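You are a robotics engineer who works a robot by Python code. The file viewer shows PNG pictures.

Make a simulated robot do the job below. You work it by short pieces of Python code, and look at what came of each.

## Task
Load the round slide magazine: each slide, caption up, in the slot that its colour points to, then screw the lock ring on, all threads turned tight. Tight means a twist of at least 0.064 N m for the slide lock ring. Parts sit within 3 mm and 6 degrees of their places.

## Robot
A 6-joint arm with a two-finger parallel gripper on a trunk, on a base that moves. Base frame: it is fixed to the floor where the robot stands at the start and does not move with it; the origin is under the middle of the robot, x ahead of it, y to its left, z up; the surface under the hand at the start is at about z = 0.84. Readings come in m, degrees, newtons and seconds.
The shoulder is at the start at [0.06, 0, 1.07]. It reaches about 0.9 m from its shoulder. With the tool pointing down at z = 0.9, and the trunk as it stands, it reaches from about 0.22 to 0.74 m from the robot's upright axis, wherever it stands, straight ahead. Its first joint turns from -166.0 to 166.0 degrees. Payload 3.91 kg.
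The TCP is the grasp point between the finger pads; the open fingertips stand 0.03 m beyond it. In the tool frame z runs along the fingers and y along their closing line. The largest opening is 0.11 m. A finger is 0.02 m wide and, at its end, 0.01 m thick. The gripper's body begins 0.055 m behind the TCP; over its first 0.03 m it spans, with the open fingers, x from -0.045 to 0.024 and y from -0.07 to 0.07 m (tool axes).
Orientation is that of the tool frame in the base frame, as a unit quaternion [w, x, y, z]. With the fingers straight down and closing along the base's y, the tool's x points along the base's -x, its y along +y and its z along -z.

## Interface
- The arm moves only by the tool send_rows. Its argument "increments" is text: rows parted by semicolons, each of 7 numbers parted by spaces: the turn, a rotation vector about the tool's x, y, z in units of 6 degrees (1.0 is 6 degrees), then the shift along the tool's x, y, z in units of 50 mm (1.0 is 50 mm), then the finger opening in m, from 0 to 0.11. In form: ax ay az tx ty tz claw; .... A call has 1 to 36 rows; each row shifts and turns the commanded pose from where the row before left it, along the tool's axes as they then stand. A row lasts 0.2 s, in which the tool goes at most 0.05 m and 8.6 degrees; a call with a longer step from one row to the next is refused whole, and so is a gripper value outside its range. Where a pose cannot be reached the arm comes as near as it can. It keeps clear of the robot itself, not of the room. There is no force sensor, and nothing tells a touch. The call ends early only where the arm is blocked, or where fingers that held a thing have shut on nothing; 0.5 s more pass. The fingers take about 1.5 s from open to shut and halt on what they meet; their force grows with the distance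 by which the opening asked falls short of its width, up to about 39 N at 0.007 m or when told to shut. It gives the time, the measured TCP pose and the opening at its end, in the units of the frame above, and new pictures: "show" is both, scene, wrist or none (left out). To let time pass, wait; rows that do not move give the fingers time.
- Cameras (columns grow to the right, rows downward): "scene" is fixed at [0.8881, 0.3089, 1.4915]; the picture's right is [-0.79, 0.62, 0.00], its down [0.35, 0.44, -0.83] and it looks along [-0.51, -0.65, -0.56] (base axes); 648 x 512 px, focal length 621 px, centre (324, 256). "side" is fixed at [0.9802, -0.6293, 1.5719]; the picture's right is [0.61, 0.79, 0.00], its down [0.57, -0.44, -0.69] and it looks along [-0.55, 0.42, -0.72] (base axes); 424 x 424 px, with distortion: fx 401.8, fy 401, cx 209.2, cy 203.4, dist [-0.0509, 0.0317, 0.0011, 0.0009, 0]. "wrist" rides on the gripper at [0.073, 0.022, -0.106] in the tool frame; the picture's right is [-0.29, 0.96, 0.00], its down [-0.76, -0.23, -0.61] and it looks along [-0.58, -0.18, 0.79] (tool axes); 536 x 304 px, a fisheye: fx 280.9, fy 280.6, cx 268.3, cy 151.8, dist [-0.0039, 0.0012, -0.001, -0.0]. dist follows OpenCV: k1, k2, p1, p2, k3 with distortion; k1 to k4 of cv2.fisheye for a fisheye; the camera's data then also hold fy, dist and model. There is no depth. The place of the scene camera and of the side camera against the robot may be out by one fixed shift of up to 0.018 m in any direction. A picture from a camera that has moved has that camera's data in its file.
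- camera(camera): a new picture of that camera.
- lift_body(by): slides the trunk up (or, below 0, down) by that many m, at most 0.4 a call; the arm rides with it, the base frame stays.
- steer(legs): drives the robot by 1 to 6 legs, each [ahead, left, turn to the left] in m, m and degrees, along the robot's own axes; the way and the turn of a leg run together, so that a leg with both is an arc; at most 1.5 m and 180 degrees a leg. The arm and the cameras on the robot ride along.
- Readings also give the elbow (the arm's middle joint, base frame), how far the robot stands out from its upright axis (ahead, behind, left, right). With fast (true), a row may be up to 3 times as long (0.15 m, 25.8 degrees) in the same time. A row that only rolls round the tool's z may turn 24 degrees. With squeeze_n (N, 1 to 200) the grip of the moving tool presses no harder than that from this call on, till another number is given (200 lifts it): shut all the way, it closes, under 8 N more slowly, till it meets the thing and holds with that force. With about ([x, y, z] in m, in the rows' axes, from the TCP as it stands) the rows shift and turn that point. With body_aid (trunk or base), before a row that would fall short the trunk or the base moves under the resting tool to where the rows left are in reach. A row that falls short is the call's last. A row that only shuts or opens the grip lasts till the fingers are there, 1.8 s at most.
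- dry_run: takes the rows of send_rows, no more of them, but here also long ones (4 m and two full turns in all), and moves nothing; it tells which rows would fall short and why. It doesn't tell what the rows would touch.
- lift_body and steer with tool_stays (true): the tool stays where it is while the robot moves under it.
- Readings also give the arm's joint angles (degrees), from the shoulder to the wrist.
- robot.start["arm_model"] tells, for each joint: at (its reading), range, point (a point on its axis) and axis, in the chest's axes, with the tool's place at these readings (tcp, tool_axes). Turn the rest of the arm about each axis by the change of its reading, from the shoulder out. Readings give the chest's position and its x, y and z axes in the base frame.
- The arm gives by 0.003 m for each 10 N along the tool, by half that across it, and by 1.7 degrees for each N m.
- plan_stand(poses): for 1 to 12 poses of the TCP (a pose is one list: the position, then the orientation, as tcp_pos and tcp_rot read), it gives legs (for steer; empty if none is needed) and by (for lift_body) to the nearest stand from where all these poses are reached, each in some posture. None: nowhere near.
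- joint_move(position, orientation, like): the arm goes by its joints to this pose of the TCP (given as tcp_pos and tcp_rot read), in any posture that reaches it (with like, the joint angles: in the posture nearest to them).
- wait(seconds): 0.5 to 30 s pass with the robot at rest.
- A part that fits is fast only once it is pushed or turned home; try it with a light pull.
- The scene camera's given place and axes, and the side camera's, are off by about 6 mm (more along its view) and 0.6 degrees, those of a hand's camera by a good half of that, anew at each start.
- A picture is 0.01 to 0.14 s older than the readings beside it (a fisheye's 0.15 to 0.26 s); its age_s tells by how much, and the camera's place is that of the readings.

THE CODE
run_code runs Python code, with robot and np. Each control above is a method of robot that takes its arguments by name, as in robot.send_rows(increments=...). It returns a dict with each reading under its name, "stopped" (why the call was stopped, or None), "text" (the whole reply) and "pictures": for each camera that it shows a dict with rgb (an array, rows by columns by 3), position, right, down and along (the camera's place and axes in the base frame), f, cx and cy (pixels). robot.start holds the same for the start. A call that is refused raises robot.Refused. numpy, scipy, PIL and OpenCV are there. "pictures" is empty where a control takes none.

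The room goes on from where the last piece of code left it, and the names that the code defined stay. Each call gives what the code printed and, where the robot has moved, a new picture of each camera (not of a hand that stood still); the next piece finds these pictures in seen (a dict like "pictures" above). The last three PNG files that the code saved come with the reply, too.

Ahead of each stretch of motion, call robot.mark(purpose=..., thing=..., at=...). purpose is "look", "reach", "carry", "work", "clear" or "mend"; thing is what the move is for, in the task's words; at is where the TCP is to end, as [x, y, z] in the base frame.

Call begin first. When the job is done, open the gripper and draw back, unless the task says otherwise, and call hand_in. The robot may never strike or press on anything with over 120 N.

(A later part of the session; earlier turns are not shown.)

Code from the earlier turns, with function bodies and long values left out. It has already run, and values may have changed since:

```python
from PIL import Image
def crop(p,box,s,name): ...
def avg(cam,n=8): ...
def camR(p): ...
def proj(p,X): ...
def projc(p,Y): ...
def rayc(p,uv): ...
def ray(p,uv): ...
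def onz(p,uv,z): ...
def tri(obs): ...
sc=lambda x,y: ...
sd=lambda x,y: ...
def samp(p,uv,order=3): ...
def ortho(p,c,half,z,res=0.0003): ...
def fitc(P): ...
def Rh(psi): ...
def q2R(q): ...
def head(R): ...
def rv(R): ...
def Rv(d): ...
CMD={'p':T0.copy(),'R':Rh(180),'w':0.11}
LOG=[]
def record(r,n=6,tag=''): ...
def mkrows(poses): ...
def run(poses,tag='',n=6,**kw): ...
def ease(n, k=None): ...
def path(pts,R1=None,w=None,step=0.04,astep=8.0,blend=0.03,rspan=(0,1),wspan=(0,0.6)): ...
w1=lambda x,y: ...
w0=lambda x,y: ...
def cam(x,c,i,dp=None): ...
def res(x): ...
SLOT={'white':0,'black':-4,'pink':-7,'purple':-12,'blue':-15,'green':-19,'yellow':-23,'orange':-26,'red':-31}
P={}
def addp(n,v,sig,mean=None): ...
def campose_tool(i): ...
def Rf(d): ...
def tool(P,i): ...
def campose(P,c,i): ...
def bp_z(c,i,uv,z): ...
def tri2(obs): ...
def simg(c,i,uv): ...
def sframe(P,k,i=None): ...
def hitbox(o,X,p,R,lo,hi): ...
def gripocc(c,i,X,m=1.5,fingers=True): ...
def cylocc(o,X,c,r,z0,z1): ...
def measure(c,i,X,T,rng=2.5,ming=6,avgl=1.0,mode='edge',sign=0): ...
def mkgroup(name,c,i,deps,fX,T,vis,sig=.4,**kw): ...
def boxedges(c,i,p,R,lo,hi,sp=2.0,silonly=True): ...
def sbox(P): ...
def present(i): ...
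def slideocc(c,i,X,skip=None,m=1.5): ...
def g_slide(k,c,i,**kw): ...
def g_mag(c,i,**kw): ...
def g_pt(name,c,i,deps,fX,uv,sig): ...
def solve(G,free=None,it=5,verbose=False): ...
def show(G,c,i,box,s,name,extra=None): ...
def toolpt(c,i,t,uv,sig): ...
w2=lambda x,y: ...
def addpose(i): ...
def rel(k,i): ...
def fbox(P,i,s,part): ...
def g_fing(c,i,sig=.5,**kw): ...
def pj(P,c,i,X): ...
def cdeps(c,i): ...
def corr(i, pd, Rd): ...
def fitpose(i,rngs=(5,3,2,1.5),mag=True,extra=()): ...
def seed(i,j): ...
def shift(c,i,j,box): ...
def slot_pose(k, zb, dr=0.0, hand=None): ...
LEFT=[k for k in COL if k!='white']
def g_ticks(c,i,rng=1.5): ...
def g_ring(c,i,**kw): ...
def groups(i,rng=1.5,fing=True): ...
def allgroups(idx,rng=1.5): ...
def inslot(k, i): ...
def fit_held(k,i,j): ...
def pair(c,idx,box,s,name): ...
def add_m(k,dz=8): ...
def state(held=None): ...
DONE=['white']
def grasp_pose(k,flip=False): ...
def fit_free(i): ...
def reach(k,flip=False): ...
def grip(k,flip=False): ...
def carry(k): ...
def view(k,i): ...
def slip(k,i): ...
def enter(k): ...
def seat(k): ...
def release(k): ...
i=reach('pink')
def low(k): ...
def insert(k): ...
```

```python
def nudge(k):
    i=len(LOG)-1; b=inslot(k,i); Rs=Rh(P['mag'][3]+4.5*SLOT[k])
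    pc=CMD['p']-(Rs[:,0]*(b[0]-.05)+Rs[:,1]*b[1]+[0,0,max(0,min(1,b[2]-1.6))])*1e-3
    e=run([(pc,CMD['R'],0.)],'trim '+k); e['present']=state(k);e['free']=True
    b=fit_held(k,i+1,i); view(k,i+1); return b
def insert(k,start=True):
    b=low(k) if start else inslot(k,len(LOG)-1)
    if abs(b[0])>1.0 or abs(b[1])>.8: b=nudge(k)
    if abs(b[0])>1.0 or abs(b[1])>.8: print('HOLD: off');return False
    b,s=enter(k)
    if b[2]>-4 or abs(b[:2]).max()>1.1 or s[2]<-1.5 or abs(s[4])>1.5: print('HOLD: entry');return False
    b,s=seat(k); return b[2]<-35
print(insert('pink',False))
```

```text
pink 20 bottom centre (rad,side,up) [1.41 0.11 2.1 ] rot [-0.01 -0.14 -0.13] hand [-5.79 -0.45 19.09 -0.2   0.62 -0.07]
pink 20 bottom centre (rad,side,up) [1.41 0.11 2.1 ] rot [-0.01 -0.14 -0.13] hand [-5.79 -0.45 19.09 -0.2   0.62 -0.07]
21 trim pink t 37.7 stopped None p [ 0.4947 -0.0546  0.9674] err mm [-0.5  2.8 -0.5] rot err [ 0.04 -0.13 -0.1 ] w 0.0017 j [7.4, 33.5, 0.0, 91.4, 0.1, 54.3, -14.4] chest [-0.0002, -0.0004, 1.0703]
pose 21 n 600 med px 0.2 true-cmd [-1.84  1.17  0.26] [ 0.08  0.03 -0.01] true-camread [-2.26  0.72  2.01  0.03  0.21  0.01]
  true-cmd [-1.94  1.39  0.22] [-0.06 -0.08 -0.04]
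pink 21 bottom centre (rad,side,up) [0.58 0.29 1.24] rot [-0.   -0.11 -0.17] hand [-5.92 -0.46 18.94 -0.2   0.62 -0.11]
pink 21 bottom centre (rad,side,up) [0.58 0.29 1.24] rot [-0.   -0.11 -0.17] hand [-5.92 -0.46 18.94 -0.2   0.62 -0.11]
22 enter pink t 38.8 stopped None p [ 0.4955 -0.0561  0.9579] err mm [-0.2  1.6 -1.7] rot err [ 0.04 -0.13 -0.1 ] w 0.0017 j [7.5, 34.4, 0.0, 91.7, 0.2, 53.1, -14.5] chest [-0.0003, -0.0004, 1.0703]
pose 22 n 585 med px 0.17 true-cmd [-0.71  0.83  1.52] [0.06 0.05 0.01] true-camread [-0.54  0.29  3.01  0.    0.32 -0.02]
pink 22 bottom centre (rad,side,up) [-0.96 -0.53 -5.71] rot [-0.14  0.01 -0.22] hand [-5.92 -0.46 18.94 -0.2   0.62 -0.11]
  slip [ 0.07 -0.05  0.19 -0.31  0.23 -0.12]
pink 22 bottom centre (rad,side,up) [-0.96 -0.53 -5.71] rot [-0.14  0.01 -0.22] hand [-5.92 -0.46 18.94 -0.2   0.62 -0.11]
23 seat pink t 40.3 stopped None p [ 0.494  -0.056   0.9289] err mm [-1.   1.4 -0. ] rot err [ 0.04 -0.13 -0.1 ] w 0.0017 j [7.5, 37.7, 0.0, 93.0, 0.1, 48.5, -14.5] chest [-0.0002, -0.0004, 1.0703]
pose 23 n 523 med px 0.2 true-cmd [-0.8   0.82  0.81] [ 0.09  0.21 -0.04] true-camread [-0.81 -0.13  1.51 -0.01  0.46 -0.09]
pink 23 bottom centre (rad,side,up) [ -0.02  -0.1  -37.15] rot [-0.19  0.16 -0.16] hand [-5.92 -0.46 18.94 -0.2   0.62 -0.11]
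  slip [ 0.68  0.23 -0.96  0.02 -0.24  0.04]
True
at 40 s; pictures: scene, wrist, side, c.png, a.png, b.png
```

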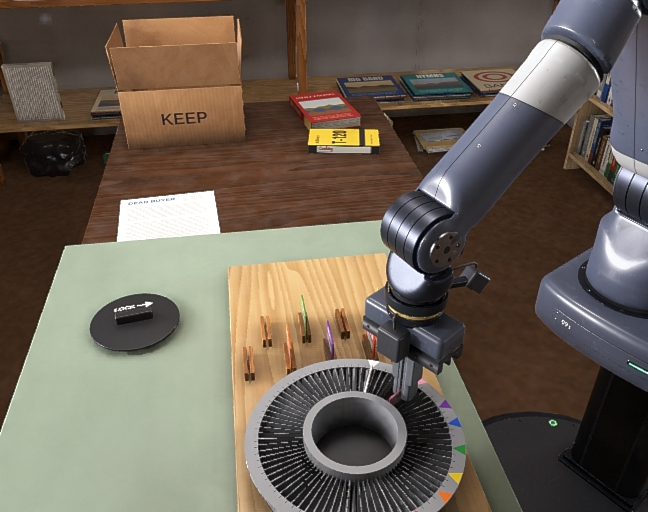

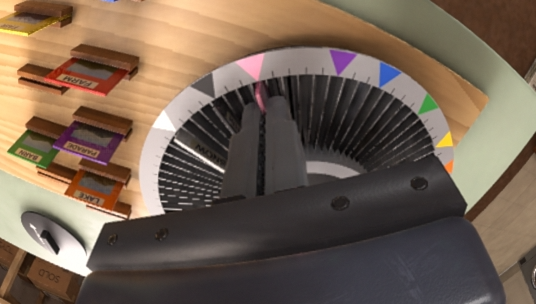

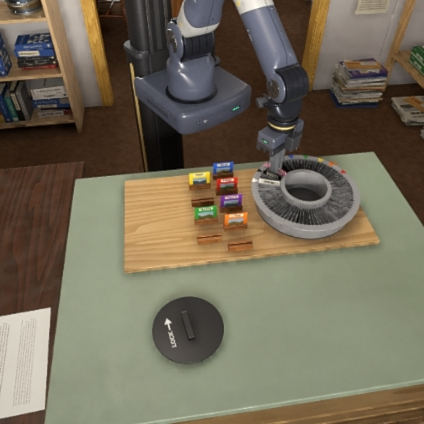

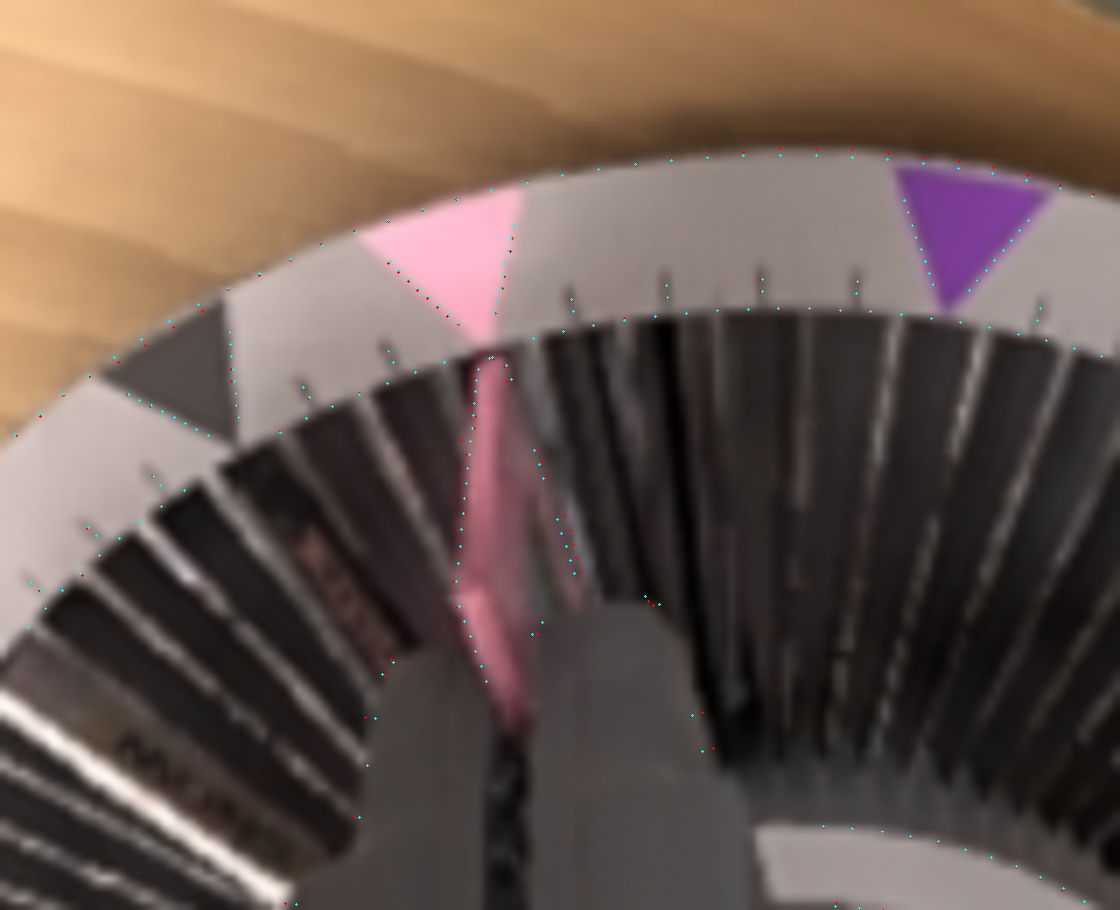

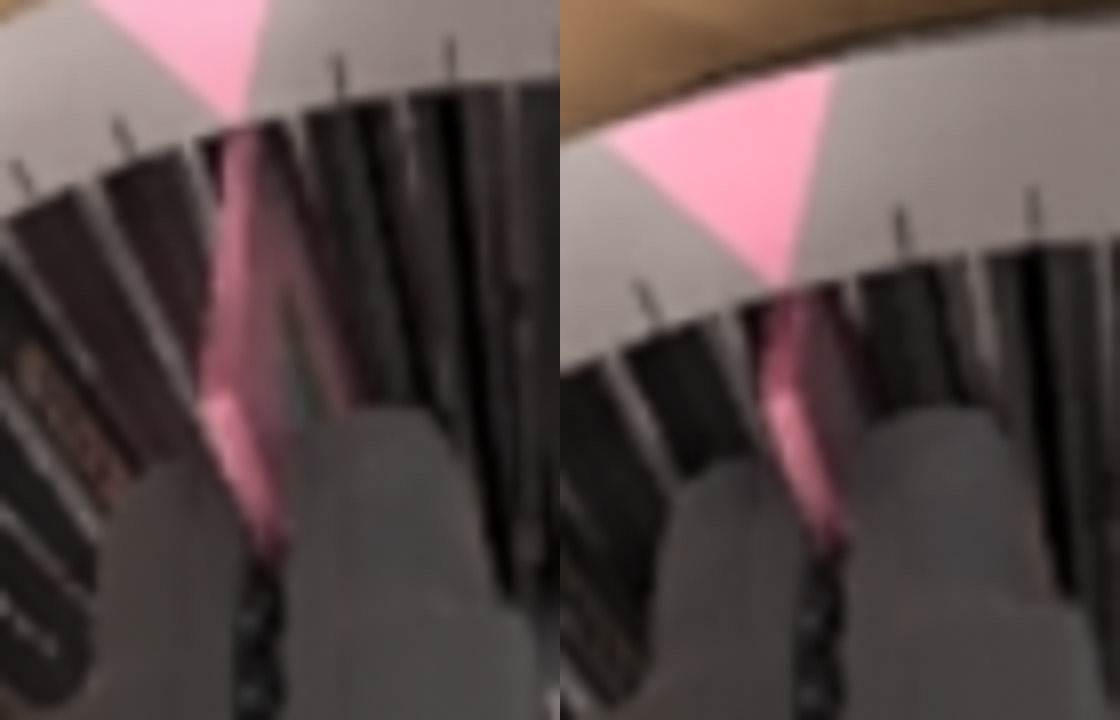

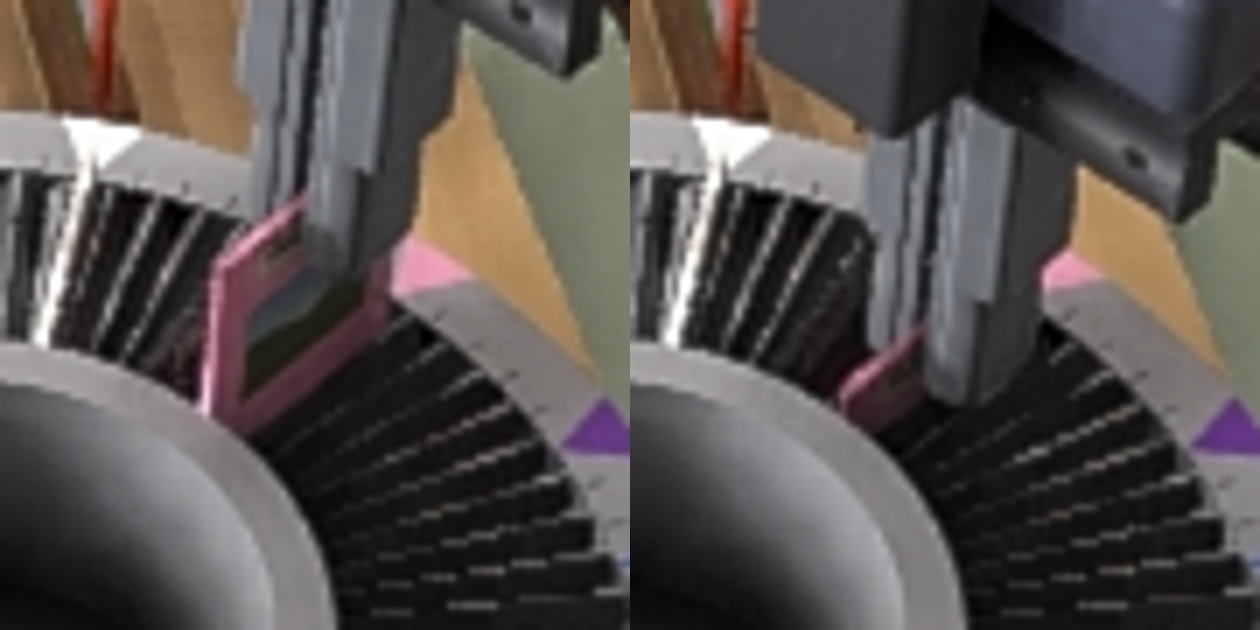

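```python
def face(k,i):
    p,R=sframe(P,'s_'+k); o,_=campose(P,'wrist',i); s=np.sign((o-p)@R[:,1]); g=np.arange(-26,26,.2)
    X=p+R[:,1]*s*1.2+(-s)*g[None,:,None]*R[:,0]*-1+(g[:,None,None]+25)*R[:,2]
    return np.clip(simg('wrist',i,pj(P,'wrist',i,X))*1.3,0,255).astype(np.uint8)
release('pink'); OFF=np.array([-.9,.9,-.2]); i=reach('purple')
Image.fromarray(np.vstack([np.hstack([face('red',17),face('purple',17),face('green',3),face('yellow',3)]),np.hstack([face('red',23),face('purple',15),face('green',15),face('yellow',23)])])).save('b.png')
```

```text
24 release pink t 41.0 stopped None p [ 0.494  -0.0557  0.9288] err mm [-1.   1.7 -0.1] rot err [ 0.04 -0.13 -0.1 ] w 0.0073 j [7.4, 37.7, 0.0, 93.0, 0.1, 48.5, -14.4] chest [-0.0003, -0.0004, 1.0703]
pose 24 n 519 med px 0.22 true-cmd [-0.58  1.24  0.11] [ 0.06  0.22 -0.06] true-camread [-0.52  0.02  0.86 -0.02  0.43 -0.1 ]
25 at purple t 43.9 stopped None p [ 0.4955 -0.2035  0.9212] err mm [-0.7  1.9 -0. ] rot err [0.   0.   0.06] w 0.0177 j [25.2, 43.7, 0.0, 83.4, 0.0, 52.8, -85.8] chest [-0.0002, -0.0008, 1.0703]
pose 25 n 304 med px 0.2 true-cmd [-1.15  1.85  1.89] [-0.72 -0.51  0.2 ] true-camread [-0.06  0.08  2.85 -0.85 -0.45  0.29]
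  true-cmd [-1.01  1.69  1.79] [-0.52 -0.4   0.22]
slide in tool (array([-5.46, -0.46, 22.98]), array([ 1.15, -0.26,  0.12]))
at 44 s; pictures: scene, wrist, side, a.png, c.png, b.png
```

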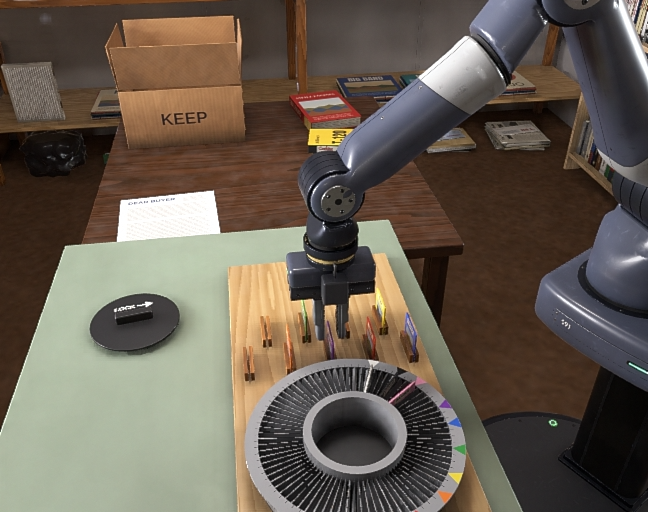

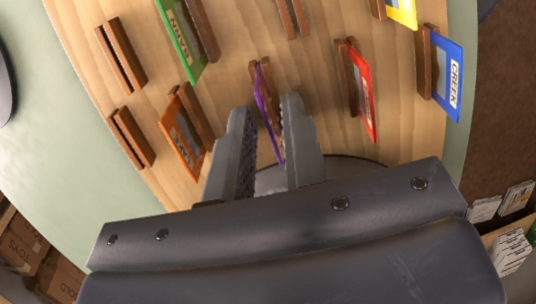

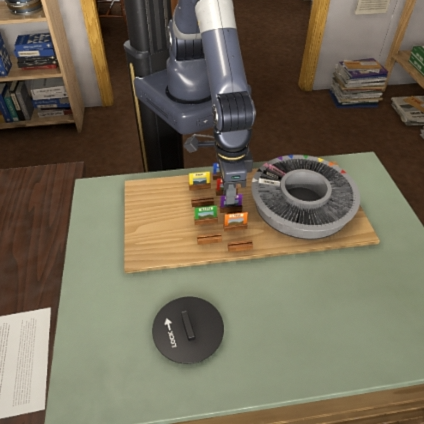

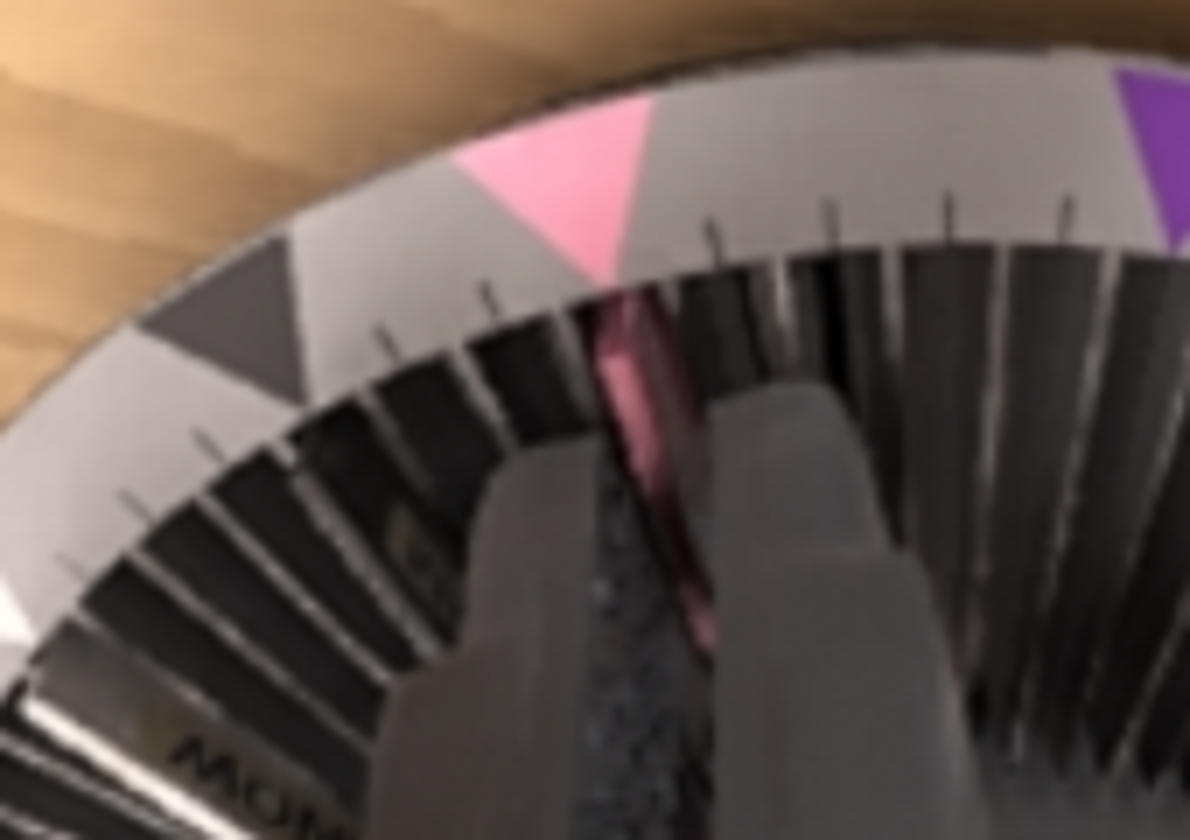

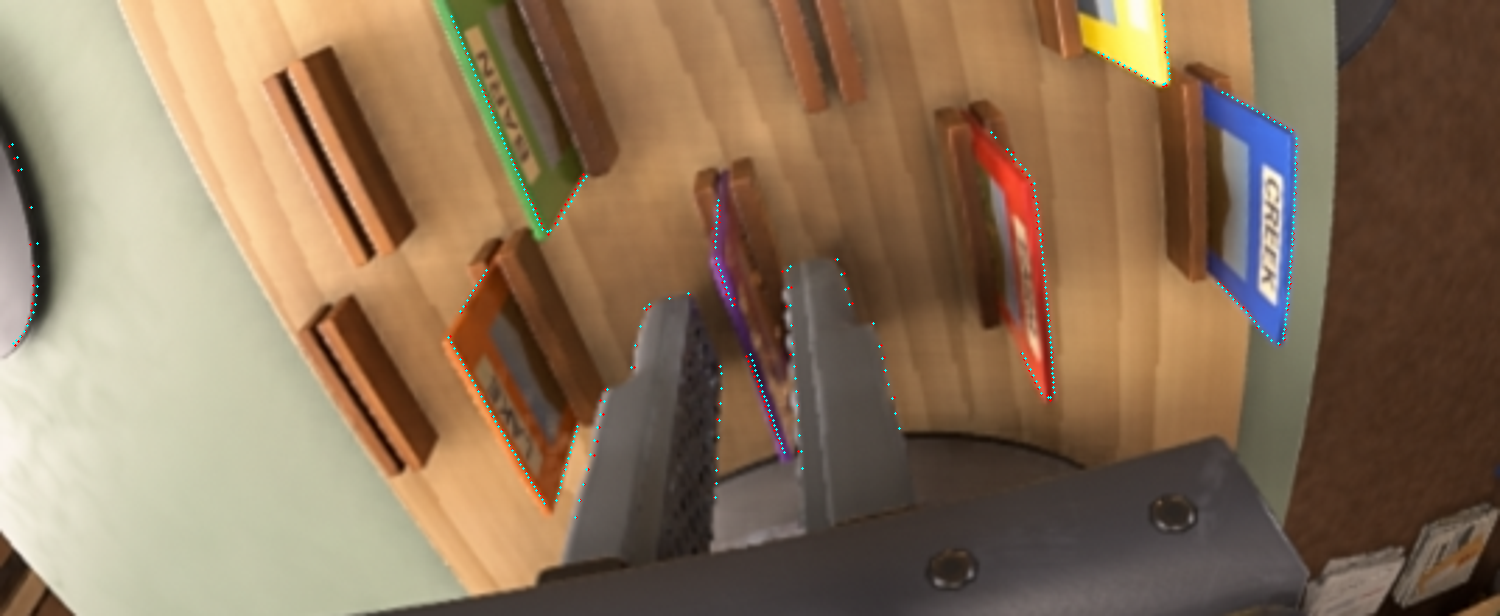

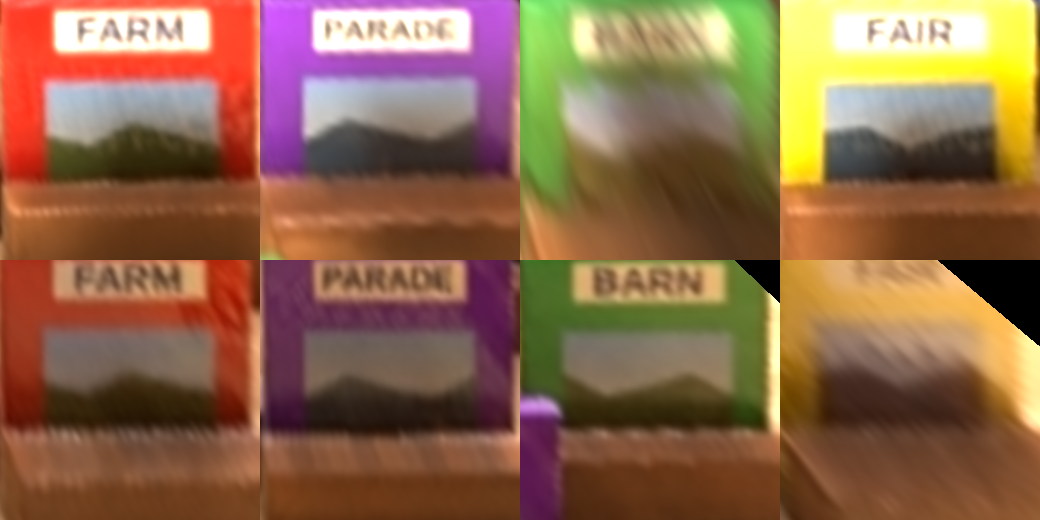

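```python
def grip(k,flip=False):
    i=len(LOG)-1; t,_=rel('s_'+k,i); dy=(t[1]+.1)*.8; dy*=abs(dy)>.3; dz=max(0,t[2]-21.5); dz*=dz>.6
    pc=CMD['p']+CMD['R']@[0,dy,dz]*1e-3
    ps=([(pc,CMD['R'],.013)] if dy or dz else [])+[(pc,CMD['R'],0.)]
    e=run(ps,'grip '+k); e['present']=state(); j=i+1; seed(j,i); fitpose(j,rngs=(3,2))
    for _ in range(2):
        G=groups(j); solve(G,['T%d'%j,'W%d'%j],it=4)
    p,R=tool(P,j); q,Q=sframe(P,'s_'+k); t=R.T@(q-p); a=rv(R.T@Rh(P['sz'][1]-180*flip)); print('in hand',t.round(2),a.round(2))
    addp('h_'+k,[t[0],-.4,t[2],-.15,a[1]*.7,.0],[.5,.15,.9,.12,.3,.15]); LEFT.remove(k)
    assert .0008<e['w']<.003
OFF=np.array([-.7,.9,.9])
grip('purple'); carry('purple')
```

```text
26 grip purple t 45.0 stopped None p [ 0.4949 -0.2051  0.9202] err mm [-1.3  0.3  0.4] rot err [-0.06  0.1   0.06] w 0.0018 j [25.2, 44.0, 0.0, 83.2, -0.1, 52.8, -85.7] chest [-0.0003, -0.0008, 1.0703]
pose 26 n 278 med px 0.31 true-cmd [-0.19  0.7   1.32] [0.32 0.74 0.06] true-camread [0.07 0.8  2.87 0.3  0.72 0.22]
in hand [-5.88  0.11 21.15] [ 0.68 -0.47 -0.06]
27 hover purple t 49.0 stopped None p [ 0.4962 -0.0205  0.9842] err mm [-0.8  0.9 -0.1] rot err [ 0.24 -0.03 -0.08] w 0.0017 j [2.7, 32.3, 0.0, 89.9, -0.3, 58.1, 13.0] chest [-0.0003, -0.0003, 1.0703]
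pose 27 n 592 med px 0.17 true-cmd [-0.2  -0.04 -0.44] [-0.1   0.2   0.09] true-camread [ 0.02  0.02  1.39  0.12  0.32 -0.08]
  true-cmd [-0.23  0.04 -0.55] [-0.17  0.17  0.1 ]
purple 27 bottom centre (rad,side,up) [ 0.83 -1.18 15.01] rot [ 0.26  0.1  -0.11] hand [-5.49 -0.6  20.69 -0.1  -0.35 -0.01]
at 49 s; pictures: scene, wrist, side, c.png, a.png, b.png
```

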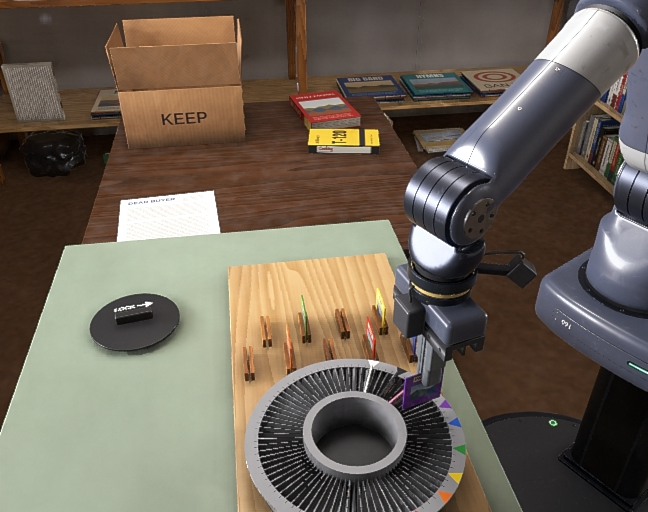

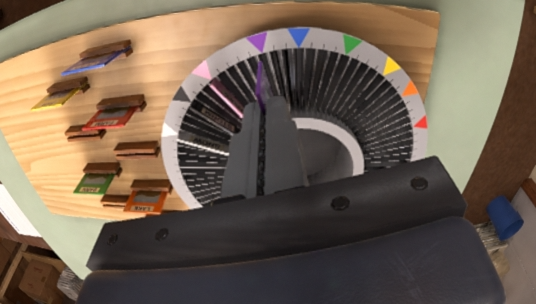

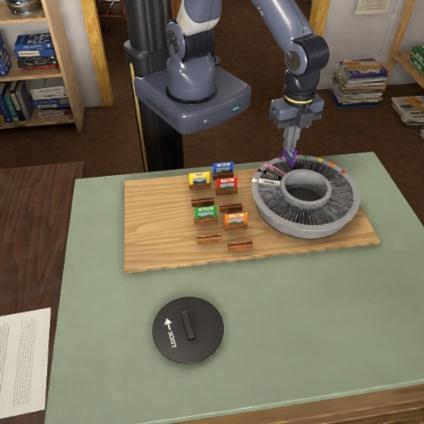

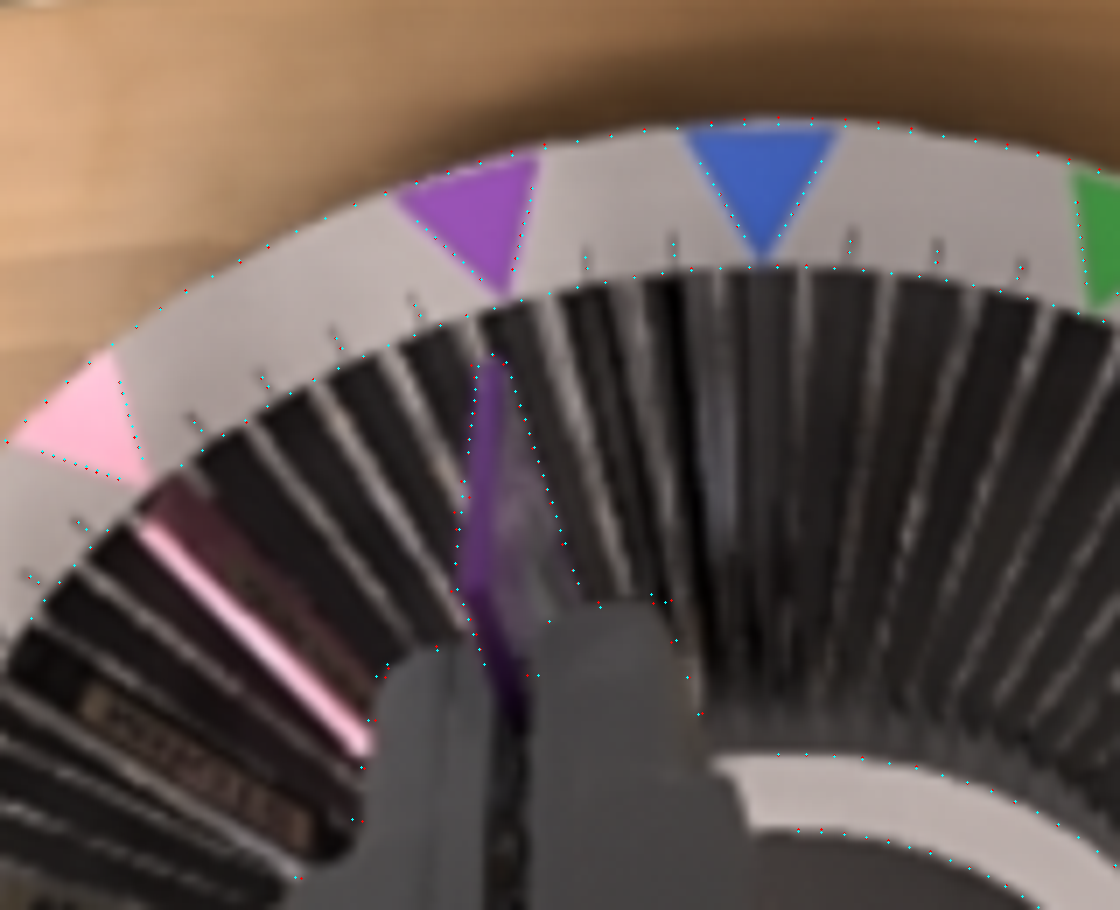

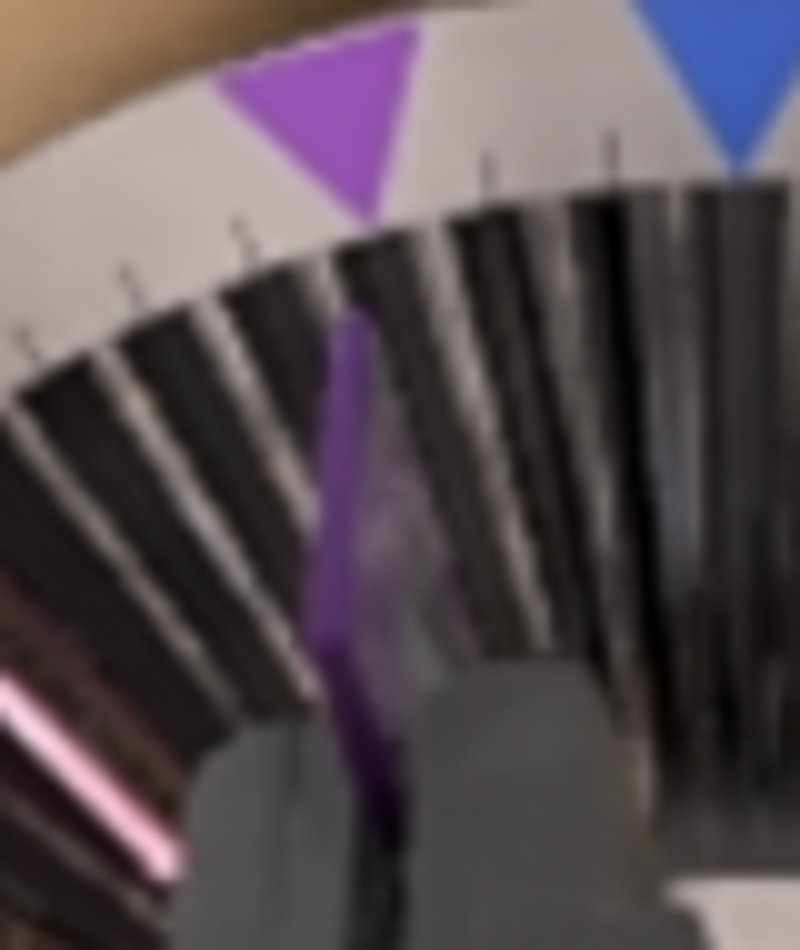

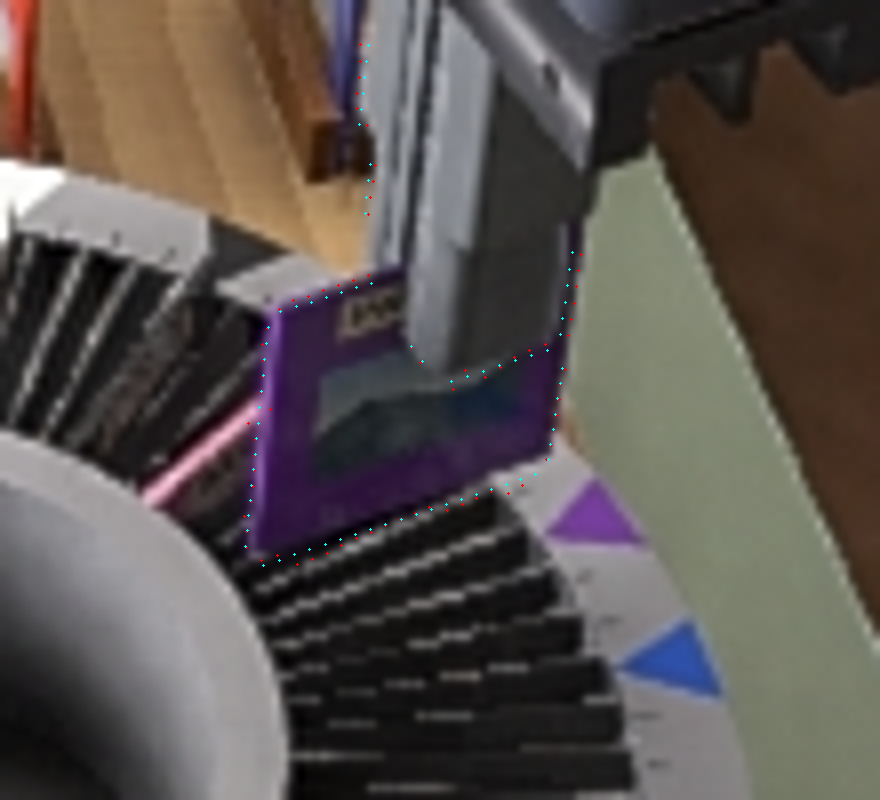

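```python
print(insert('purple'))
```

```text
purple 27 bottom centre (rad,side,up) [ 0.83 -1.18 15.01] rot [ 0.26  0.1  -0.11] hand [-5.49 -0.6  20.69 -0.1  -0.35 -0.01]
28 low purple t 49.9 stopped None p [ 0.4964 -0.0195  0.9706] err mm [-1.4  1.1 -1.2] rot err [ 0.35 -0.05 -0.08] w 0.0017 j [2.5, 33.6, 0.0, 90.5, -0.3, 56.2, 13.3] chest [-0.0003, -0.0003, 1.0703]
pose 28 n 564 med px 0.19 true-cmd [-0.03  0.09  0.35] [-0.13  0.3   0.09] true-camread [ 1.35  0.06  2.95  0.14  0.32 -0.05]
  true-cmd [-0.15  0.21  0.26] [-0.22  0.2   0.1 ]
purple 28 bottom centre (rad,side,up) [ 0.51 -0.06  3.59] rot [ 0.31  0.16 -0.1 ] hand [-5.31 -0.54 20.4  -0.11 -0.3  -0.01]
purple 28 bottom centre (rad,side,up) [ 0.51 -0.06  3.59] rot [ 0.31  0.16 -0.1 ] hand [-5.31 -0.54 20.4  -0.11 -0.3  -0.01]
29 enter purple t 51.0 stopped None p [ 0.4975 -0.0188  0.9609] err mm [-0.7  1.9 -0.3] rot err [ 0.35 -0.05 -0.08] w 0.0017 j [2.5, 34.8, 0.0, 90.8, -0.3, 54.8, 13.3] chest [-0.0002, -0.0003, 1.0703]
pose 29 n 548 med px 0.18 true-cmd [0.1  0.43 2.13] [-0.14  0.34  0.09] true-camread [-0.61 -0.48  3.31  0.2   0.43 -0.07]
purple 29 bottom centre (rad,side,up) [ 0.05  0.33 -5.14] rot [ 0.26  0.31 -0.1 ] hand [-5.31 -0.54 20.4  -0.11 -0.3  -0.01]
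  slip [ 0.19  0.09 -0.02 -0.2   0.24 -0.01]
purple 29 bottom centre (rad,side,up) [ 0.05  0.33 -5.14] rot [ 0.26  0.31 -0.1 ] hand [-5.31 -0.54 20.4  -0.11 -0.3  -0.01]
30 seat purple t 52.5 stopped None p [ 0.4973 -0.0212  0.9281] err mm [-0.9 -0.3 -0.8] rot err [ 0.24 -0.03 -0.08] w 0.0017 j [2.6, 38.4, 0.0, 91.9, -0.3, 50.0, 13.1] chest [-0.0002, -0.0003, 1.0703]
pose 30 n 464 med px 0.21 true-cmd [0.05 0.24 0.85] [-0.14  0.52  0.02] true-camread [-0.43 -0.12  2.75  0.09  0.43 -0.25]
purple 30 bottom centre (rad,side,up) [  0.24  -0.16 -38.69] rot [ 0.32  0.49 -0.03] hand [-5.31 -0.54 20.4  -0.11 -0.3  -0.01]
  slip [-0.19 -0.02 -0.66  0.03 -0.52  0.1 ]
True
at 53 s; pictures: scene, wrist, side, c.png, a.png, b.png
```

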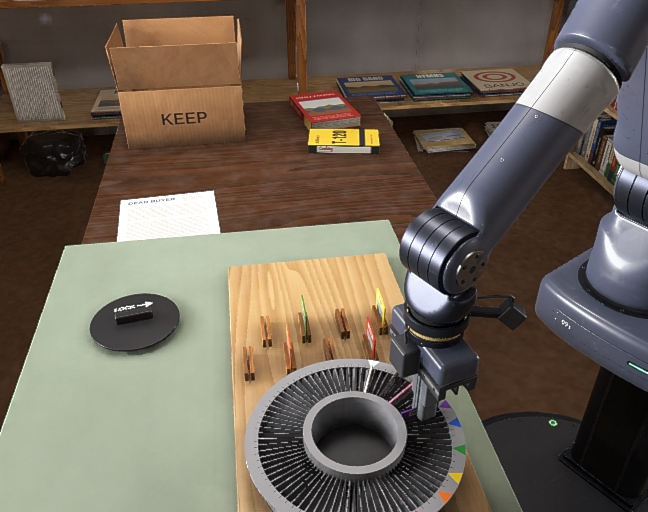

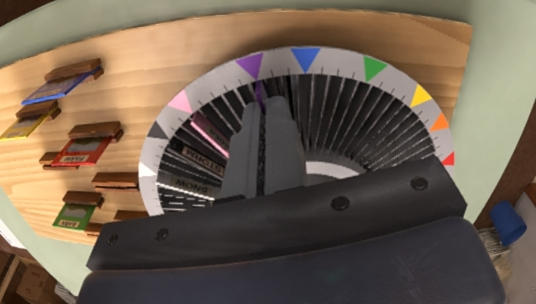

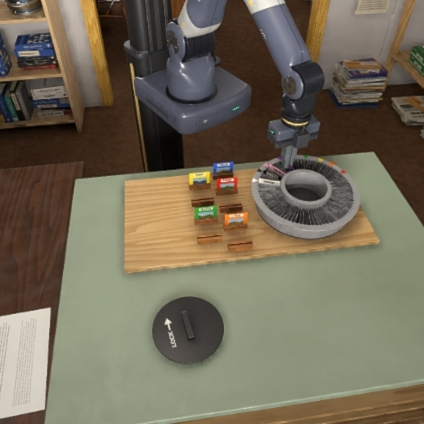

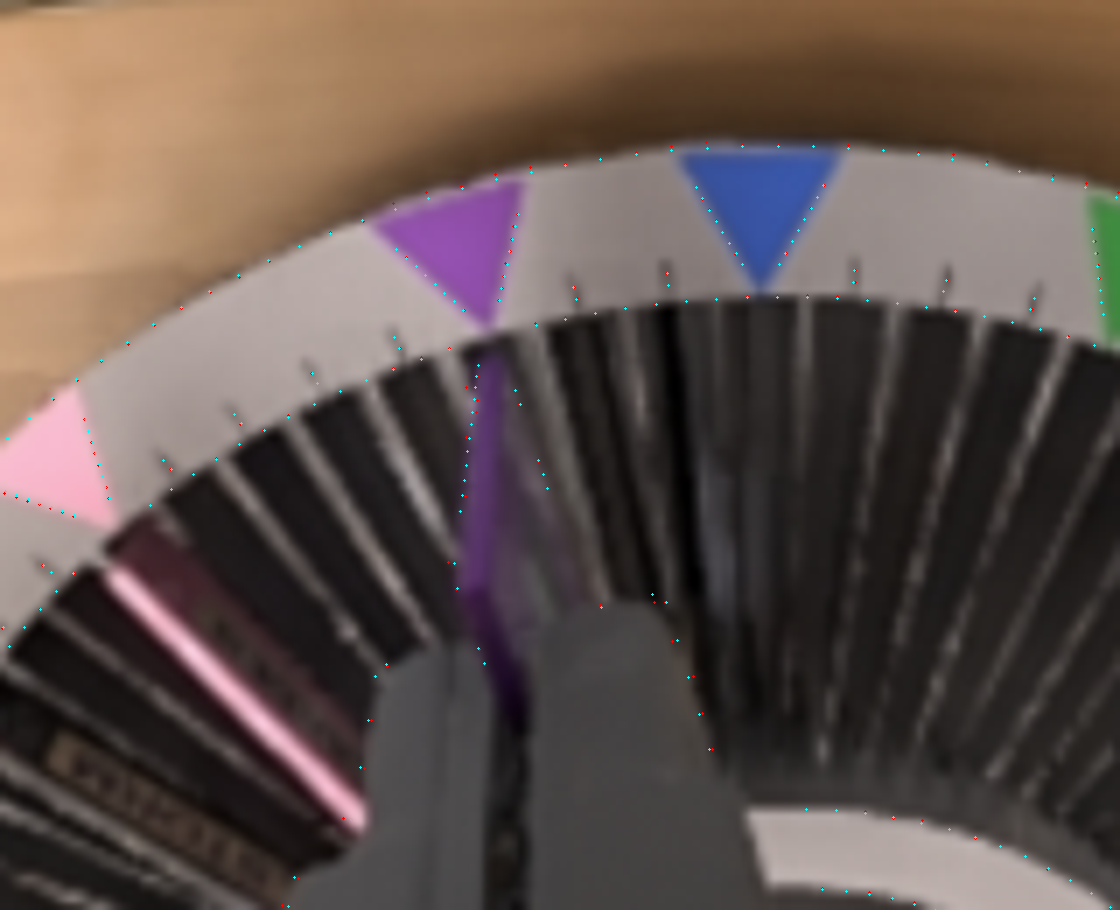

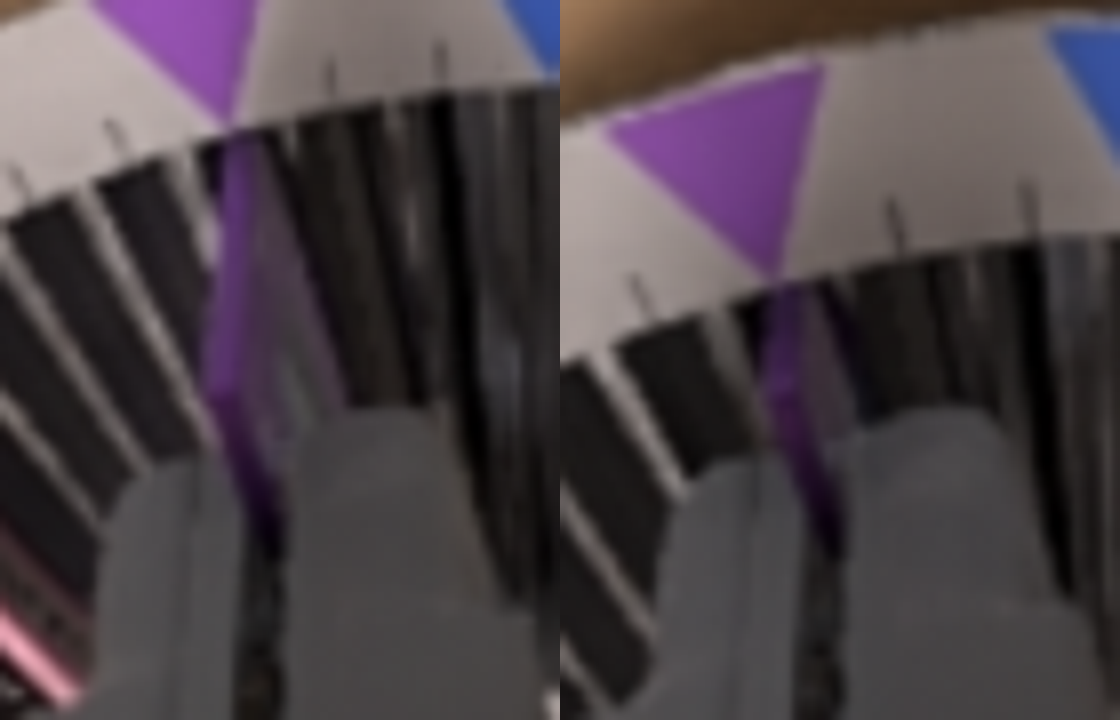

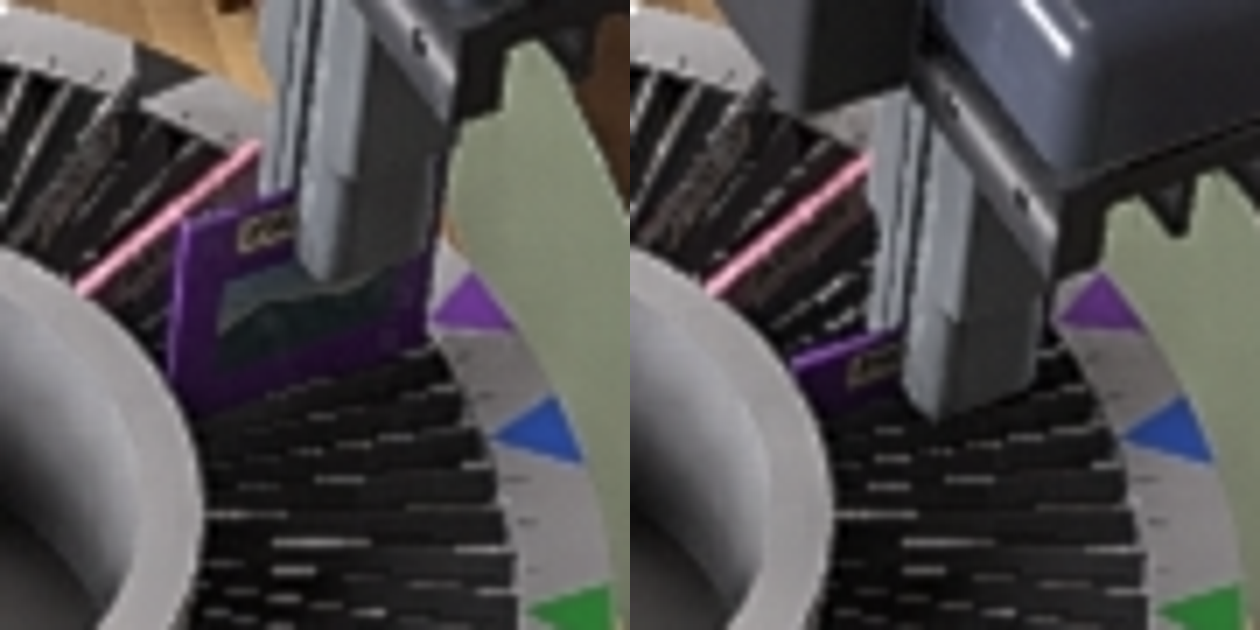

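```python
release('purple'); OFF=np.array([-.8,.8,.6]); i=reach('blue'); crop(LOG[i]['scene'],(260,280,480,470),5,'b.png')
```

```text
31 release purple t 53.1 stopped None p [ 0.4979 -0.0206  0.9281] err mm [-0.3  0.3 -0.8] rot err [ 0.24 -0.03  0.39] w 0.0068 j [2.5, 38.3, 0.0, 91.9, -0.3, 50.1, 13.8] chest [-0.0002, -0.0003, 1.0703]
pose 31 n 457 med px 0.24 true-cmd [ 0.42  0.85 -0.56] [-0.41  0.35 -0.42] true-camread [ 0.24  0.88  0.49 -0.18  0.39 -0.08]
32 at blue t 57.0 stopped None p [ 0.3938 -0.1471  0.9202] err mm [-1.3  1.8 -0.4] rot err [-0.1  -0.06  0.31] w 0.0179 j [23.9, 31.4, 0.0, 106.9, 0.2, 41.7, -84.6] chest [-0.0005, -0.0006, 1.0703]
pose 32 n 283 med px 0.28 true-cmd [-0.11  1.56 -1.48] [-0.4  -0.73 -0.44] true-camread [ 0.79 -0.59  0.19 -0.49 -0.61 -0.22]
  true-cmd [-0.24  1.47 -1.17] [-0.28 -0.71 -0.42]
slide in tool (array([-5.11,  0.25, 19.24]), array([-0.69,  0.15, -0.33]))
at 57 s; pictures: scene, wrist, side, a.png, c.png, b.png
```

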